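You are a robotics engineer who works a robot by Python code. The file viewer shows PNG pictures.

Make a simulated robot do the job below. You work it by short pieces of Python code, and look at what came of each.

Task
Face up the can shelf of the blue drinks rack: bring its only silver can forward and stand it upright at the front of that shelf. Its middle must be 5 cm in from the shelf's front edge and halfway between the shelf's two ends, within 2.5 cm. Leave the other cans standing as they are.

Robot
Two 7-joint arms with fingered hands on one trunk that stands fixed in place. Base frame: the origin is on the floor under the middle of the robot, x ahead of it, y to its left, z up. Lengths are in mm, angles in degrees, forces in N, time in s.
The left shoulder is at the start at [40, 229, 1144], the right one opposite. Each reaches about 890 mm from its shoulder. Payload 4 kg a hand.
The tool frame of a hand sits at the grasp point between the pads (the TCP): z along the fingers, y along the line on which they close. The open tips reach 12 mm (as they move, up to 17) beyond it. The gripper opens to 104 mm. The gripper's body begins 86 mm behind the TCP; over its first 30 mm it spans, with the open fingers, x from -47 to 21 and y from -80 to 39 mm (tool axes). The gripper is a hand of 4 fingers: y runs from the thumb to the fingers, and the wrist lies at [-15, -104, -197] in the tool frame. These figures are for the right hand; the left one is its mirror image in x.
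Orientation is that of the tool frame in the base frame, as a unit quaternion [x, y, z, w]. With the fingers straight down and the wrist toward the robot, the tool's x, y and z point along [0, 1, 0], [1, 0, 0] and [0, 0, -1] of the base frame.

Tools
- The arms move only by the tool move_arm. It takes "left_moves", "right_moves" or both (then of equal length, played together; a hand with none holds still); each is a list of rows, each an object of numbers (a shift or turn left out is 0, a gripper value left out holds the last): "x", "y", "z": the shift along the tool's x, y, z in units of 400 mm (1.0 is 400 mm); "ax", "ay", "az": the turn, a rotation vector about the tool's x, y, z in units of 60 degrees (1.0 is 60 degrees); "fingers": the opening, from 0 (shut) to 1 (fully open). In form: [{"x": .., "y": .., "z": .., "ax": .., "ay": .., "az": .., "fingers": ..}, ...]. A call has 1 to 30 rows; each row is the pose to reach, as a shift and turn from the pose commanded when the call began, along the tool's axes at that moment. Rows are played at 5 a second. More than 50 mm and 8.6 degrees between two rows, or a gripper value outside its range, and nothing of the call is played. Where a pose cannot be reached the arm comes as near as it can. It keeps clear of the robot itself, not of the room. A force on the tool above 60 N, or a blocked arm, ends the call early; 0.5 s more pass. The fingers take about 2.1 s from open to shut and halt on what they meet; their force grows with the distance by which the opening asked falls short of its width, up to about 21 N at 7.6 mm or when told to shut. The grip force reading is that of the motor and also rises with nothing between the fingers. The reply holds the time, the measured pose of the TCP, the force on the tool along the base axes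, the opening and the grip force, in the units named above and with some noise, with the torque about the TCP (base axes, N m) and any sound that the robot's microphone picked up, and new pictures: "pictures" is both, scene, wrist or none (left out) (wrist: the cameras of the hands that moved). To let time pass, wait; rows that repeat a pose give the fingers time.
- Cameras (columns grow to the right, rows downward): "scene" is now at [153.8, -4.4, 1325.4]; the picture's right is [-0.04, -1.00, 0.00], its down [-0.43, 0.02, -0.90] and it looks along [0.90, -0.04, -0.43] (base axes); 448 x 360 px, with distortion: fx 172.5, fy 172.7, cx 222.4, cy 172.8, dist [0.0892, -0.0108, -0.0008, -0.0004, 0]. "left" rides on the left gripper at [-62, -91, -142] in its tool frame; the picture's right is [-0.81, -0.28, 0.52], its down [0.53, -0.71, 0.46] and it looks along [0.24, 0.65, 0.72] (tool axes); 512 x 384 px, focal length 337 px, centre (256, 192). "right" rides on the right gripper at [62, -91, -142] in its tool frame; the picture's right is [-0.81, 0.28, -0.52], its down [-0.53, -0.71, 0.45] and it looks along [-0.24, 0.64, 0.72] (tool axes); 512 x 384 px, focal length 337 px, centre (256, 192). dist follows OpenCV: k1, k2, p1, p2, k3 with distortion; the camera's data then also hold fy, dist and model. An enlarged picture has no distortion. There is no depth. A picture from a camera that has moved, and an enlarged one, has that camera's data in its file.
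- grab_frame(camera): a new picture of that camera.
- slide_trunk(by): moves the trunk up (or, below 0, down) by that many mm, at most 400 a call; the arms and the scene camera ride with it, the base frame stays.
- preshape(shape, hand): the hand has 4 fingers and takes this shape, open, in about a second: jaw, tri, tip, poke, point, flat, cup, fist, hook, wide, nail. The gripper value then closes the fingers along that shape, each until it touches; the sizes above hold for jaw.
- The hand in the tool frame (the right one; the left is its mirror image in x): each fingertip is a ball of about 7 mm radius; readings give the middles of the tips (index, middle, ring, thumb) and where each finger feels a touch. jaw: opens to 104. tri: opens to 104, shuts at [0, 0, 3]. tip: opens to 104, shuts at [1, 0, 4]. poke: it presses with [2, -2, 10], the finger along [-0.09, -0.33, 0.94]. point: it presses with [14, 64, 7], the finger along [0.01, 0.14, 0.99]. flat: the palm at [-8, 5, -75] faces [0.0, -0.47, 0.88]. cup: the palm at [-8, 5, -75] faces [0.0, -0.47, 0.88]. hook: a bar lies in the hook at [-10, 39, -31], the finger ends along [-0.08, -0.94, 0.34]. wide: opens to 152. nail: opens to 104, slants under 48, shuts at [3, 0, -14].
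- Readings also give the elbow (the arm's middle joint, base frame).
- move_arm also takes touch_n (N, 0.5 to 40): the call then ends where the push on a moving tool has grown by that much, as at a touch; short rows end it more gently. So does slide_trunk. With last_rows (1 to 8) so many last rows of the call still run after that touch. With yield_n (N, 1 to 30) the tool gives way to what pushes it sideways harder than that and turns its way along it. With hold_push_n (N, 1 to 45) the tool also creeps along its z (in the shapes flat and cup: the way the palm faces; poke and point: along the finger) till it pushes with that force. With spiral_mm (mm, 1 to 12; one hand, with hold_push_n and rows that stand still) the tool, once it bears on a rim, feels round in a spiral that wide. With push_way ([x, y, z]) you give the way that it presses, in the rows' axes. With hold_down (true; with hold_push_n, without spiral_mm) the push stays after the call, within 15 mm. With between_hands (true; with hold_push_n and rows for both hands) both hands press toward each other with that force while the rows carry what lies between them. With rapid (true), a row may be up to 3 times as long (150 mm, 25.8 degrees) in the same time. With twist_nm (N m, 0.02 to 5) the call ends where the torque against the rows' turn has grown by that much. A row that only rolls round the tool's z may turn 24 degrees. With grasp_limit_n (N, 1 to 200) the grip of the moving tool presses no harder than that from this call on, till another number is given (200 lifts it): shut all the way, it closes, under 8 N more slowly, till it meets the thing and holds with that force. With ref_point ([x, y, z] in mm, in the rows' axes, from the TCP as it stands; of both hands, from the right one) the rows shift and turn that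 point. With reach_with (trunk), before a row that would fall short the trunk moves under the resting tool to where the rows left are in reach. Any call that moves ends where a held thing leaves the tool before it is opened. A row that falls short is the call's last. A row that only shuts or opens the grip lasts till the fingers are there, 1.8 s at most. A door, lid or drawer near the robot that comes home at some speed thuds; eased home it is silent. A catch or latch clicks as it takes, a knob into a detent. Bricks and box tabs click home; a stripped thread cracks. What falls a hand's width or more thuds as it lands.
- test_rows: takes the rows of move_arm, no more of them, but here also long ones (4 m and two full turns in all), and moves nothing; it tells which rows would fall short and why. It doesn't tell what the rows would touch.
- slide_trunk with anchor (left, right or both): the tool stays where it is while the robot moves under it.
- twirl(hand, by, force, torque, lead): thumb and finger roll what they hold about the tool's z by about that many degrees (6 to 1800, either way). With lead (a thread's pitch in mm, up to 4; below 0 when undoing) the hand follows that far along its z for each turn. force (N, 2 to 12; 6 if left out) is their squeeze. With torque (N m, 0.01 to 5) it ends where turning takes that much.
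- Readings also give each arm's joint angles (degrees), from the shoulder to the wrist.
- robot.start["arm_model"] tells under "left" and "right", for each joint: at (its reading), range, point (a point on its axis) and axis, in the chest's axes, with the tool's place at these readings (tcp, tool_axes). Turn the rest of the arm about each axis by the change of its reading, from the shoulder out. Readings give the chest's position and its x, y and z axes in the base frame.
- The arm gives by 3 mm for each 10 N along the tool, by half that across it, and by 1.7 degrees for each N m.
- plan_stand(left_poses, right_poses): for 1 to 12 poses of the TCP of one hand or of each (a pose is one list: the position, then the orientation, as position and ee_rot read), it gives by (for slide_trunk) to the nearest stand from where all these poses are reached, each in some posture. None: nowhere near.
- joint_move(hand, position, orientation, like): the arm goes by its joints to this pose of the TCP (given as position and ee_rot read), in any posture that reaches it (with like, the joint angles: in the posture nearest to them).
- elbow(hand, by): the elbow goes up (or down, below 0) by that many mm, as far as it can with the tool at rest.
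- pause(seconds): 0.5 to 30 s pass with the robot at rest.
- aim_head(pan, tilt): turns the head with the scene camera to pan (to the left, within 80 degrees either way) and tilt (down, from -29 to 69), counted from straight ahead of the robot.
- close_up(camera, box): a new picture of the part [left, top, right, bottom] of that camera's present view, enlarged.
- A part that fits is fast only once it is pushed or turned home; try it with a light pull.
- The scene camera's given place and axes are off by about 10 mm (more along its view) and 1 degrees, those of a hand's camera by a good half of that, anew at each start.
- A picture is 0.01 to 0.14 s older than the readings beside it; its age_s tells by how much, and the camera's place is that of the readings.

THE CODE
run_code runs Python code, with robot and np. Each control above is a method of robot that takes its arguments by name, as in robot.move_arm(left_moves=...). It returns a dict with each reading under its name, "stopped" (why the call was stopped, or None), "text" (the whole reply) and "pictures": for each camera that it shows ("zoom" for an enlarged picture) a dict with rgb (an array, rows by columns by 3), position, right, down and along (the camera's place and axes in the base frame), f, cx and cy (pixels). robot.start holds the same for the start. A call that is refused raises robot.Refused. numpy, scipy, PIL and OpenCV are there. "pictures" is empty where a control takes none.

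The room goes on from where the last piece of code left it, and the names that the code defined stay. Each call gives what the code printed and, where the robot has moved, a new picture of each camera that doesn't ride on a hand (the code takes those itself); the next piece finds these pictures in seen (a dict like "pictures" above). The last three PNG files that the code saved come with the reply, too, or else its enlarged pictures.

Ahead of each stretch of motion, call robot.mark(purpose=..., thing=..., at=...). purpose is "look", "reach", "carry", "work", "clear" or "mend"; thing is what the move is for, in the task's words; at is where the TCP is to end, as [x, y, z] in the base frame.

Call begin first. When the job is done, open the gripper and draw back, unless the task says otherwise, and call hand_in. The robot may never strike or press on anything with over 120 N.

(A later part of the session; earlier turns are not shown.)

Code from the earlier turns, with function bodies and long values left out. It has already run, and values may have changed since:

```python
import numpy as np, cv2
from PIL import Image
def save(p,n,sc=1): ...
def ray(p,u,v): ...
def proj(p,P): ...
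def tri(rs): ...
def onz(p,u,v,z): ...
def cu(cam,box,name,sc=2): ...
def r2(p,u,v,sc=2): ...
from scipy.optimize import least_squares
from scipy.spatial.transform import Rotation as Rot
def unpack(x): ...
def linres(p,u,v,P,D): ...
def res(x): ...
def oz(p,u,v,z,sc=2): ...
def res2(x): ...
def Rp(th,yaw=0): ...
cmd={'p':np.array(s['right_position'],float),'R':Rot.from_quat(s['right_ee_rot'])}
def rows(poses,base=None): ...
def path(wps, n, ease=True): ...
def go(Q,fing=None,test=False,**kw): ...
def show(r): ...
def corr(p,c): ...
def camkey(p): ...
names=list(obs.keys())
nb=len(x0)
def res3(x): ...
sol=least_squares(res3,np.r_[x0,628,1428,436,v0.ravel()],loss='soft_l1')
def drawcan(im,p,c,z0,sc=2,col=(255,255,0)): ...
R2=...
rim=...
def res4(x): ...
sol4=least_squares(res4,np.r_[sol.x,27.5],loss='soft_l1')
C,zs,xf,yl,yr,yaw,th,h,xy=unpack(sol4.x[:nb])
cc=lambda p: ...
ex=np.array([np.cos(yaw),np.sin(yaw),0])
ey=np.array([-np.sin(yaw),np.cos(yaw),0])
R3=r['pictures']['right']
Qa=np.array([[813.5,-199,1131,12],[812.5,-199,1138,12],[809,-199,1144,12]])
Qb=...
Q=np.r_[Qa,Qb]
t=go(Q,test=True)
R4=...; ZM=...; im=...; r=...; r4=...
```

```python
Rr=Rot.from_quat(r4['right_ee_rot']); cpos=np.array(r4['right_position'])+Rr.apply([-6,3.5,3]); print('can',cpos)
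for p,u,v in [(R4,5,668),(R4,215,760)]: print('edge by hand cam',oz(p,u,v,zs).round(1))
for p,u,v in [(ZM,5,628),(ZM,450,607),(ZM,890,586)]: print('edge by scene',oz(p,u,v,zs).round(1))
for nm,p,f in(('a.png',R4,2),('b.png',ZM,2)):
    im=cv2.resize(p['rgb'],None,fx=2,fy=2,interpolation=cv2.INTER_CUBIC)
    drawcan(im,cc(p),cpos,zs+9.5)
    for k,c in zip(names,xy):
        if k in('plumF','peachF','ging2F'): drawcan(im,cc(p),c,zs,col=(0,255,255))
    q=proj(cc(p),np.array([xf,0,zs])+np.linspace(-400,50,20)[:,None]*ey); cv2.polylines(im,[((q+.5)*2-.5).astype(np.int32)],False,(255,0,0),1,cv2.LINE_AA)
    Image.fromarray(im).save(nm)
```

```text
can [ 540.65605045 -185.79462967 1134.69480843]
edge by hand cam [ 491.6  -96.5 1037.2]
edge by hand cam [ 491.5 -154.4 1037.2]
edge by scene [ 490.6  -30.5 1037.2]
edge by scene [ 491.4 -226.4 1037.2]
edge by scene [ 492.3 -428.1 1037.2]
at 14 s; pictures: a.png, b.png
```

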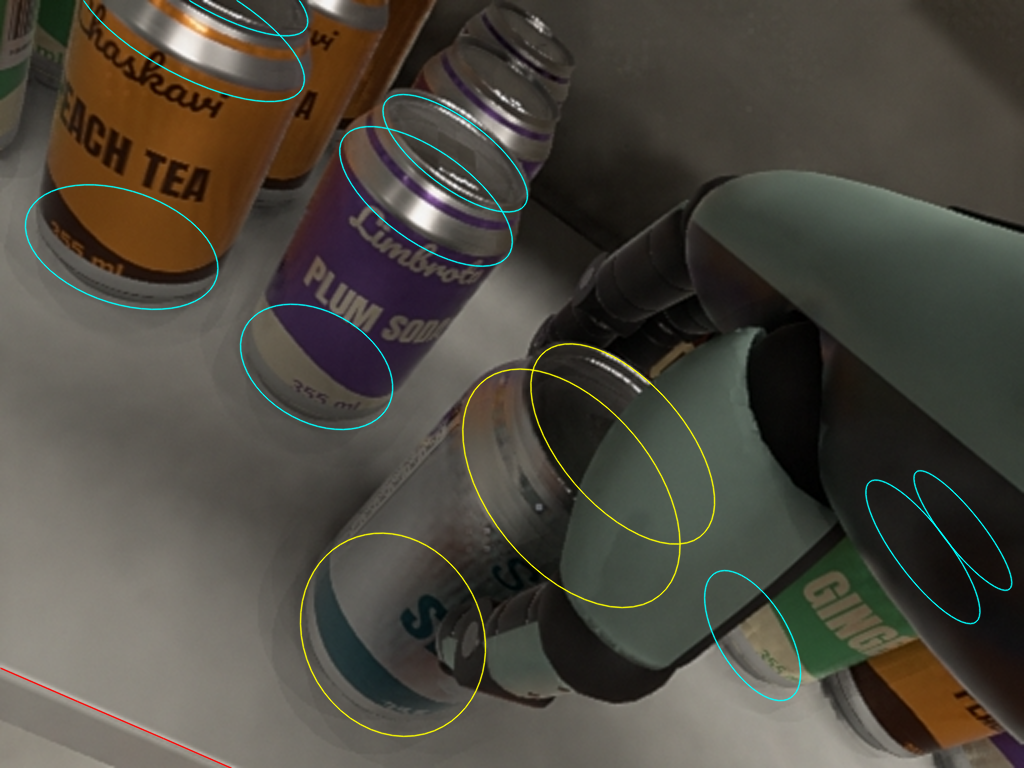

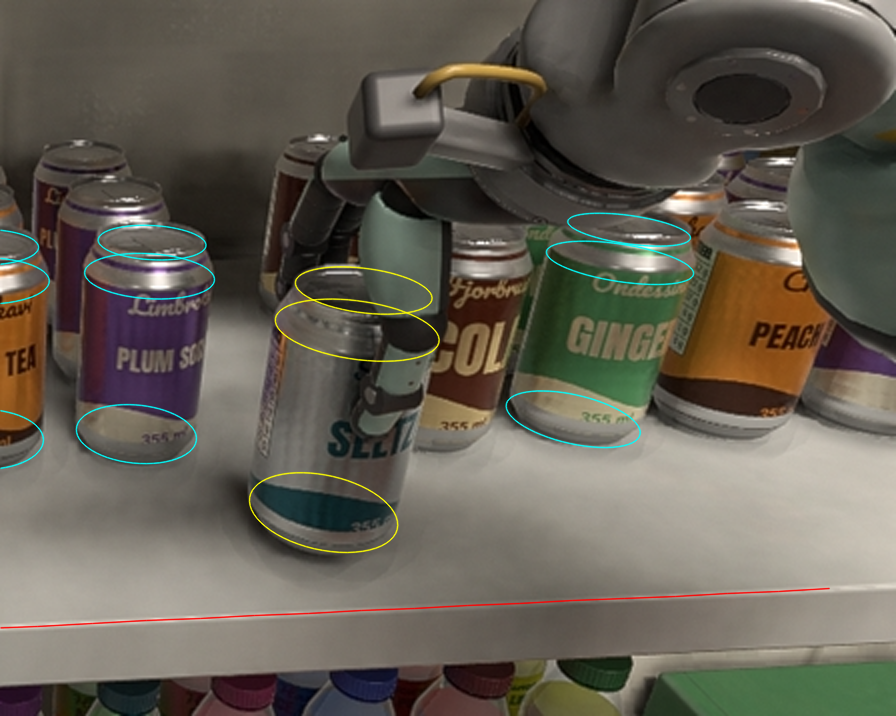

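```python
robot.mark(purpose='carry',thing='silver can',at=[538,-178,1127])
Q=np.array([[539,-179.7,1133,12],[539.3,-178.7,1130.5,12],[539.3,-178.5,1128.5,12],[539.3,-178.5,1127,12],[539.3,-178.5,1125.5,12],[539.3,-178.5,1124,12],[539.3,-178.5,1122.5,12]])
r=go(Q,None,touch_n=3,pictures='wrist'); print(r['stopped']); show(r); r5=r
save(r['pictures']['right'],'a.png',2); ZM=cu('scene',[250,130,340,220],'b.png')
```

```text
stopped in row 5 (right hand): the force on the tool changed by as much as was asked; the commanded pose now lies on the row's line, as far along as the tool got
time: 15.8
left_position: [522.5, 28.7, 1254.9]
left_force: [0.5, 0.1, 0.3]
right_position: [537.7, -176.6, 1128.0]
right_ee_rot: [0.703, 0.704, 0.072, 0.074]
right_force: [0.2, 0.3, -1.4]
right_wrist_torque: [0.0, 0.05, -0.03]
right_opening: 58.3
right_grasp_force: 17.8
right_shape: jaw
right_fingertips: [[6.2, 40.1, 3.5], [-11.3, 43.0, 4.2], [-28.3, 35.9, 0.1], [-0.3, -32.4, 2.7]]
right_touch: [[4.6, 36.3, 4.0], [-11.2, 37.9, 3.5], [-24.6, 31.3, -0.9], [-2.0, -29.6, 4.5]]
right_joint angles: [86.9, 45.9, -56.5, 122.2, -123.5, 99.9, -117.7]
right_elbow: [293.3, -460.3, 1155.7]
right joints allow a turn about the tool's z of: [310.0, -40.0]
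trunk travel left (down, up): [-357.0, 150.0]
chest position: [15.1, -0.7, 1151.4]
chest axes: [[0.9999, 0.0, -0.0139], [0.0, 1.0, 0.0001], [0.0139, -0.0001, 0.9999]]
head pan, tilt: [-2.4, 24.7]
stopped in row 5 (right hand): the force on the tool changed by as much as was asked; the commanded pose now lies on the row's line, as far along as the tool got
at 16 s; pictures: scene, a.png, b.png
```

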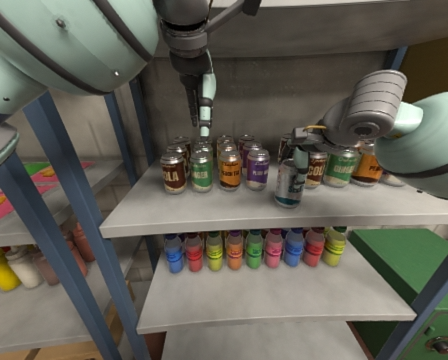

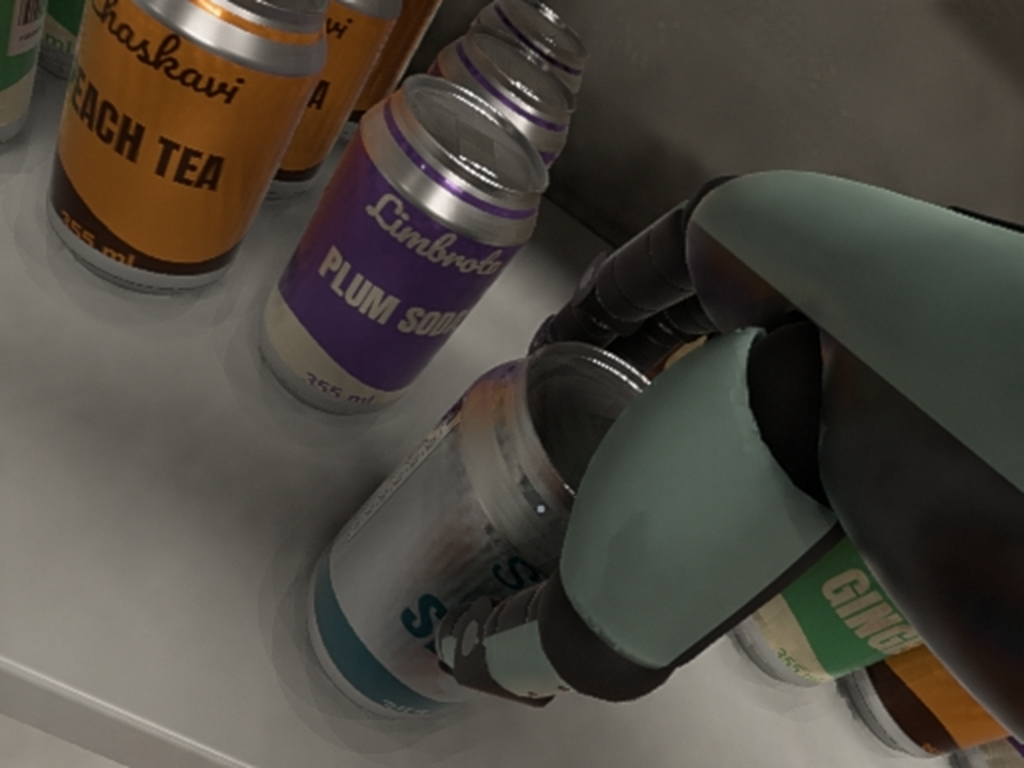

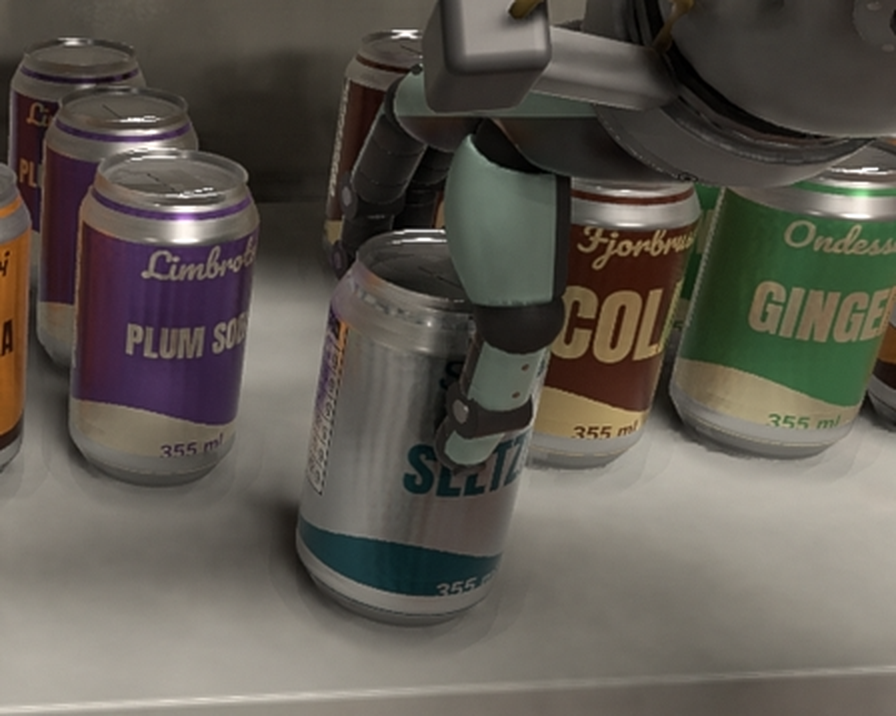

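```python
cmd['p']=np.array([539.3,-178.5,1127.]); cmd['R']=Rp(12)
Q=path([[539.3,-178.5,1127,12],[540,-178.5,1152,14],[536,-178.5,1178,19],[505,-186,1199,22],[450,-230,1208,22],[405,-290,1210,20]],14)
for q in Q:
    Rr=Rp(q[3]); print(q.round(0),'finger',(q[:3]+Rr.apply([-11,58,4])).round(0),'thumb',(q[:3]+Rr.apply([0,-59,2])).round(0),'wrist',(q[:3]+Rr.apply([-15,-104,-197])).round(0))
t=go(Q,test=True); print(t['text'])
if 'every row' in t['text']:
    robot.mark(purpose='clear',thing='silver can',at=[405,-290,1210])
    r=robot.move_arm(right_moves=[{'fingers':1.0}]); print(r['right_opening'],r['right_force'],r['stopped'])
    if r['right_opening']>95:
        r=go(Q,1.0,pictures='both'); print(r['stopped']); show(r); R6=r['pictures']['right']; S6=r['pictures']['scene']
        save(R6,'a.png',2); ZM=cu('scene',[150,110,440,240],'b.png'); ZN=cu('scene',[245,130,345,225],'c.png')
```

```text
[ 540. -178. 1134.   12.] finger [ 597. -190. 1142.] thumb [ 483. -178. 1119.] wrist [ 396. -194. 1304.]
[ 540. -178. 1144.   13.] finger [ 597. -190. 1154.] thumb [ 483. -178. 1129.] wrist [ 394. -194. 1312.]
[ 540. -178. 1158.   15.] finger [ 597. -190. 1170.] thumb [ 483. -178. 1141.] wrist [ 388. -194. 1322.]
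[ 537. -178. 1175.   18.] finger [ 593. -190. 1189.] thumb [ 482. -178. 1154.] wrist [ 376. -194. 1329.]
[ 526. -180. 1189.   21.] finger [ 581. -191. 1206.] thumb [ 471. -180. 1166.] wrist [ 359. -195. 1336.]
[ 504. -186. 1199.   22.] finger [ 559. -197. 1217.] thumb [ 450. -186. 1175.] wrist [ 334. -201. 1343.]
[ 485. -198. 1204.   22.] finger [ 540. -209. 1222.] thumb [ 431. -198. 1180.] wrist [ 314. -213. 1347.]
[ 465. -215. 1207.   22.] finger [ 520. -226. 1225.] thumb [ 411. -215. 1183.] wrist [ 295. -230. 1350.]
[ 448. -232. 1208.   22.] finger [ 504. -243. 1226.] thumb [ 394. -232. 1184.] wrist [ 278. -247. 1352.]
[ 434. -247. 1209.   22.] finger [ 490. -258. 1227.] thumb [ 380. -247. 1185.] wrist [ 265. -262. 1353.]
[ 423. -262. 1210.   21.] finger [ 478. -273. 1227.] thumb [ 369. -262. 1186.] wrist [ 255. -277. 1356.]
[ 414. -275. 1210.   21.] finger [ 470. -286. 1227.] thumb [ 360. -275. 1187.] wrist [ 247. -290. 1357.]
[ 408. -284. 1210.   20.] finger [ 464. -295. 1226.] thumb [ 354. -284. 1188.] wrist [ 243. -299. 1359.]
[ 405. -290. 1210.   20.] finger [ 461. -301. 1226.] thumb [ 350. -290. 1188.] wrist [ 240. -305. 1360.]
every row is in reach
right fingertips at the last pose, as now bent (base frame): [[443.0, -283.0, 1221.0], [445.0, -300.0, 1222.0], [438.0, -317.0, 1224.0], [374.0, -290.0, 1197.0]]
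96.7 [0.0, 0.2, 0.5] None
None
time: 21.1
left_position: [522.1, 29.2, 1256.1]
left_force: [-0.1, 0.3, 0.2]
right_position: [403.1, -288.4, 1211.5]
right_ee_rot: [0.695, 0.697, 0.122, 0.124]
right_force: [-0.2, -0.3, -0.9]
right_wrist_torque: [0.01, -0.01, 0.01]
right_opening: 96.6
right_grasp_force: 0.1
right_shape: jaw
right_fingertips: [[5.8, 57.9, 1.9], [-10.9, 58.6, 4.3], [-29.5, 59.8, 0.6], [-0.1, -60.5, 1.9]]
right_joint angles: [93.3, 74.3, -39.6, 139.8, -100.7, 97.8, -121.5]
right_elbow: [151.0, -553.8, 1184.1]
right joints allow a turn about the tool's z of: [250.0, -40.0]
trunk travel left (down, up): [-357.0, 150.0]
chest position: [14.5, 0.6, 1152.4]
chest axes: [[0.9999, 0.0, -0.0135], [0.0, 1.0, 0.0], [0.0135, 0.0, 0.9999]]
head pan, tilt: [-2.4, 24.7]
at 22 s; pictures: scene, a.png, b.png, c.png
```

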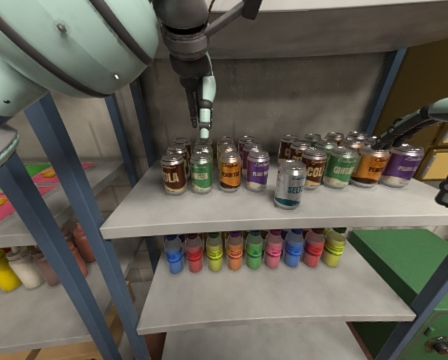

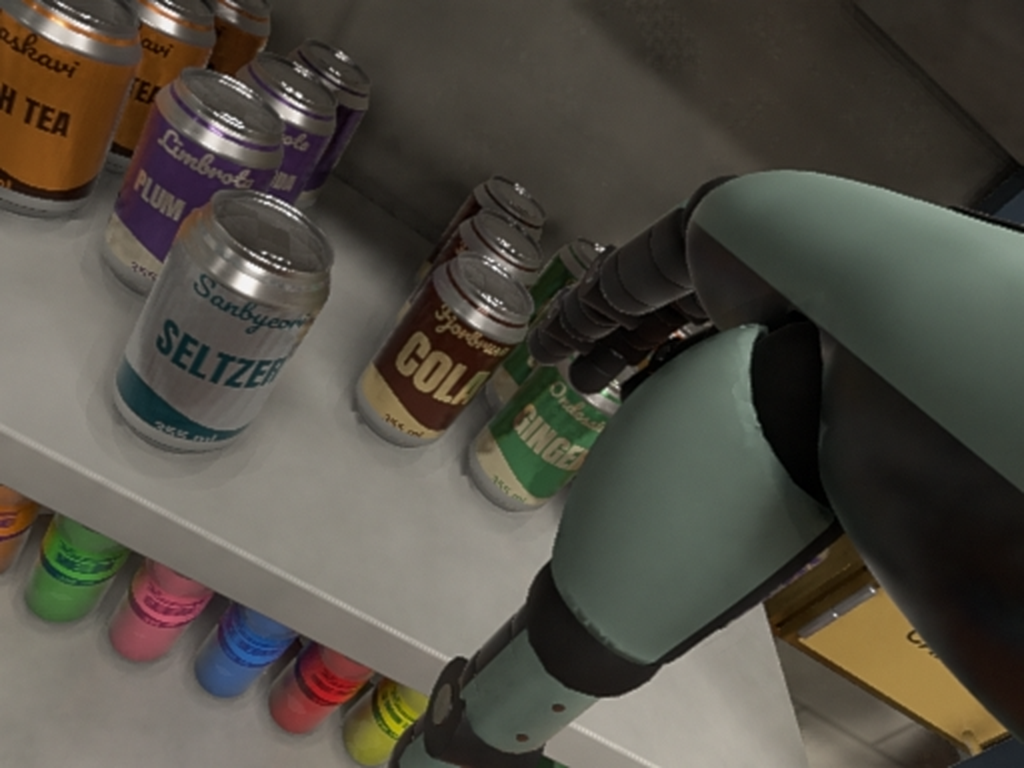

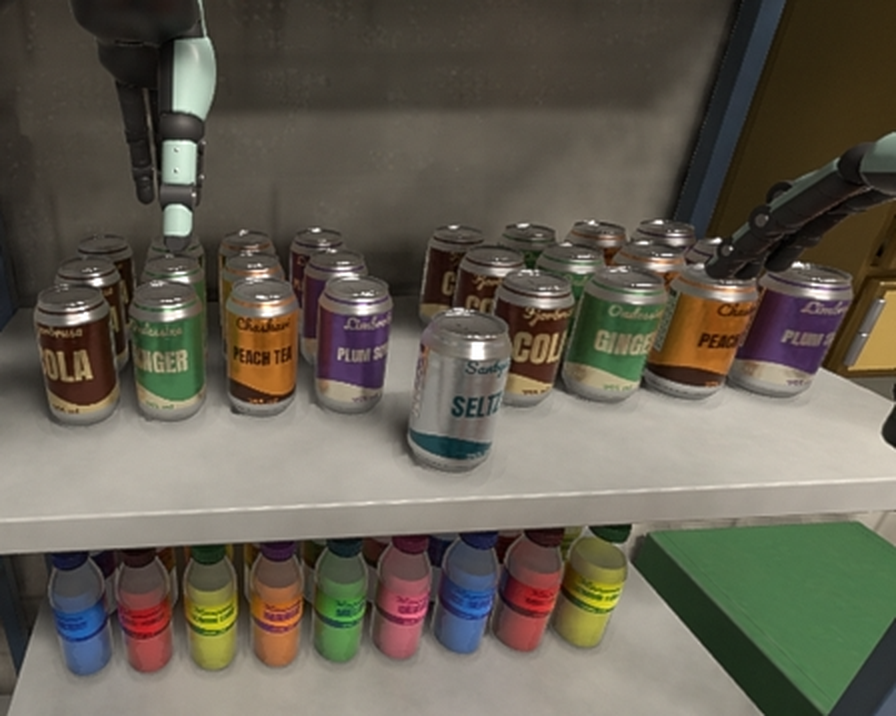

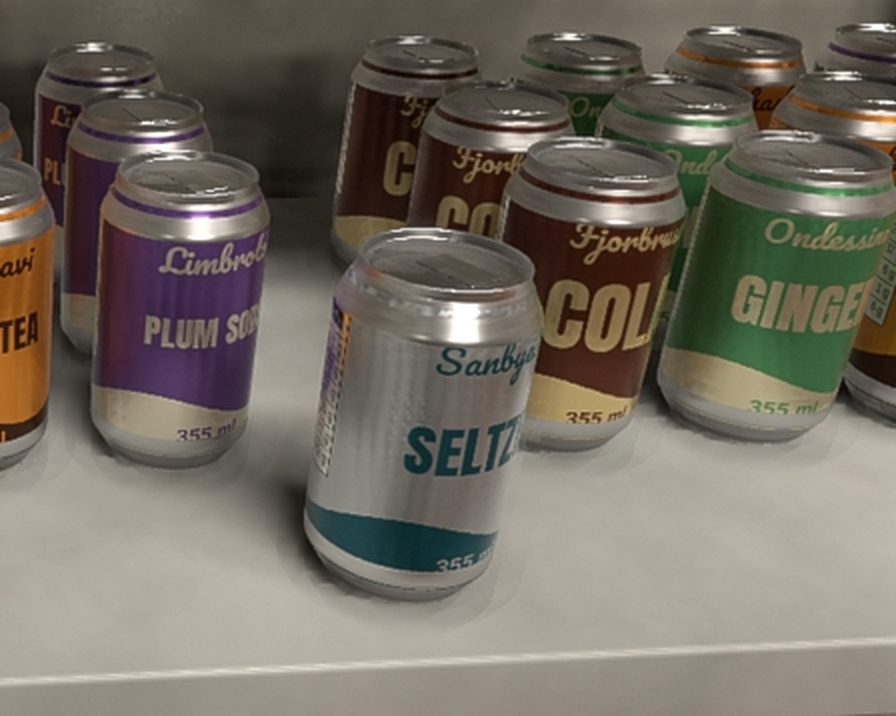

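```python
P,e=tri([r2(cc(ZN),447,262),r2(cc(R6),270,234)]); print('silver top',P.round(1),np.round(e,1))
O=np.array([xf,0,zs]); print('in from edge',(P-O)@ex,'off centre',(P-O)@ey-(yl+yr)/2)
for p,u,v in [(R6,5,429),(R6,440,657),(R6,600,742),(ZN,5,682),(ZN,890,641)]: print('front edge',oz(p,u,v,zs).round(1))
for p,u,v in [(R6,766,610),(R6,805,760)]: print('right end',oz(p,u,v,zs).round(1))
ZO=robot.close_up(camera='scene',box=[90,190,180,262])['pictures']['zoom']; save(ZO,'b.png',2)
im=cv2.resize(ZM['rgb'],None,fx=2,fy=2,interpolation=cv2.INTER_CUBIC)
a=np.linspace(0,2*np.pi,40)
for k,c in zip(names,xy):
    if k=='silver': continue
    q=proj(cc(ZM),np.c_[c[0]+27*np.cos(a),c[1]+27*np.sin(a),np.full(40,zs+h)]); cv2.polylines(im,[(((q+.5)*2-.5)*16).astype(np.int32)],True,(255,255,0),1,cv2.LINE_AA,4)
Image.fromarray(im).save('a.png')
```

```text
silver top [ 542.1 -182.3 1160.9] [0.2 0.2]
in from edge 50.754565827151076 off centre 0.7637467292302063
front edge [ 493.5 -134.8 1037.2]
front edge [ 493.3 -357.8 1037.2]
front edge [ 492.6 -462.7 1037.2]
front edge [ 490.8  -32.8 1037.2]
front edge [ 491.6 -334.7 1037.2]
right end [ 692.6 -656.2 1037.2]
right end [ 557.9 -649.1 1037.2]
at 24 s; pictures: b.png, a.png
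```

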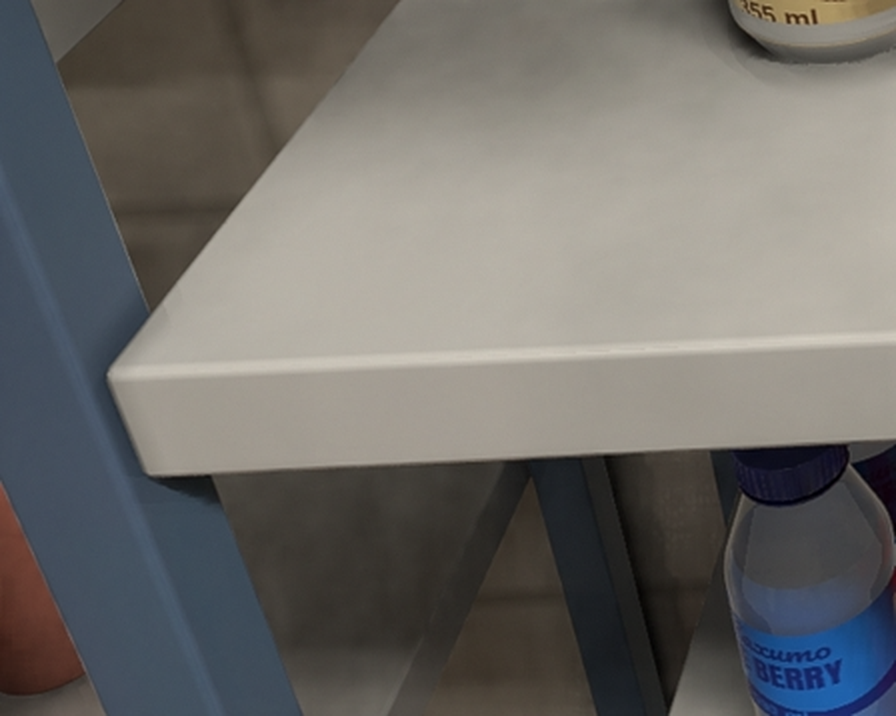

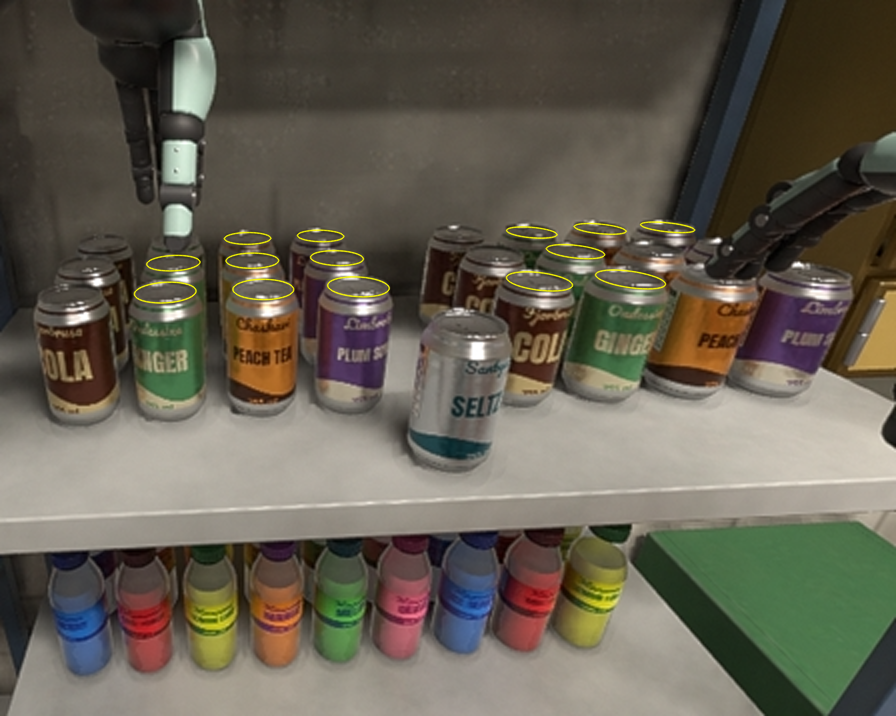

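Request:
hand_in()

```text
Handed in.
```

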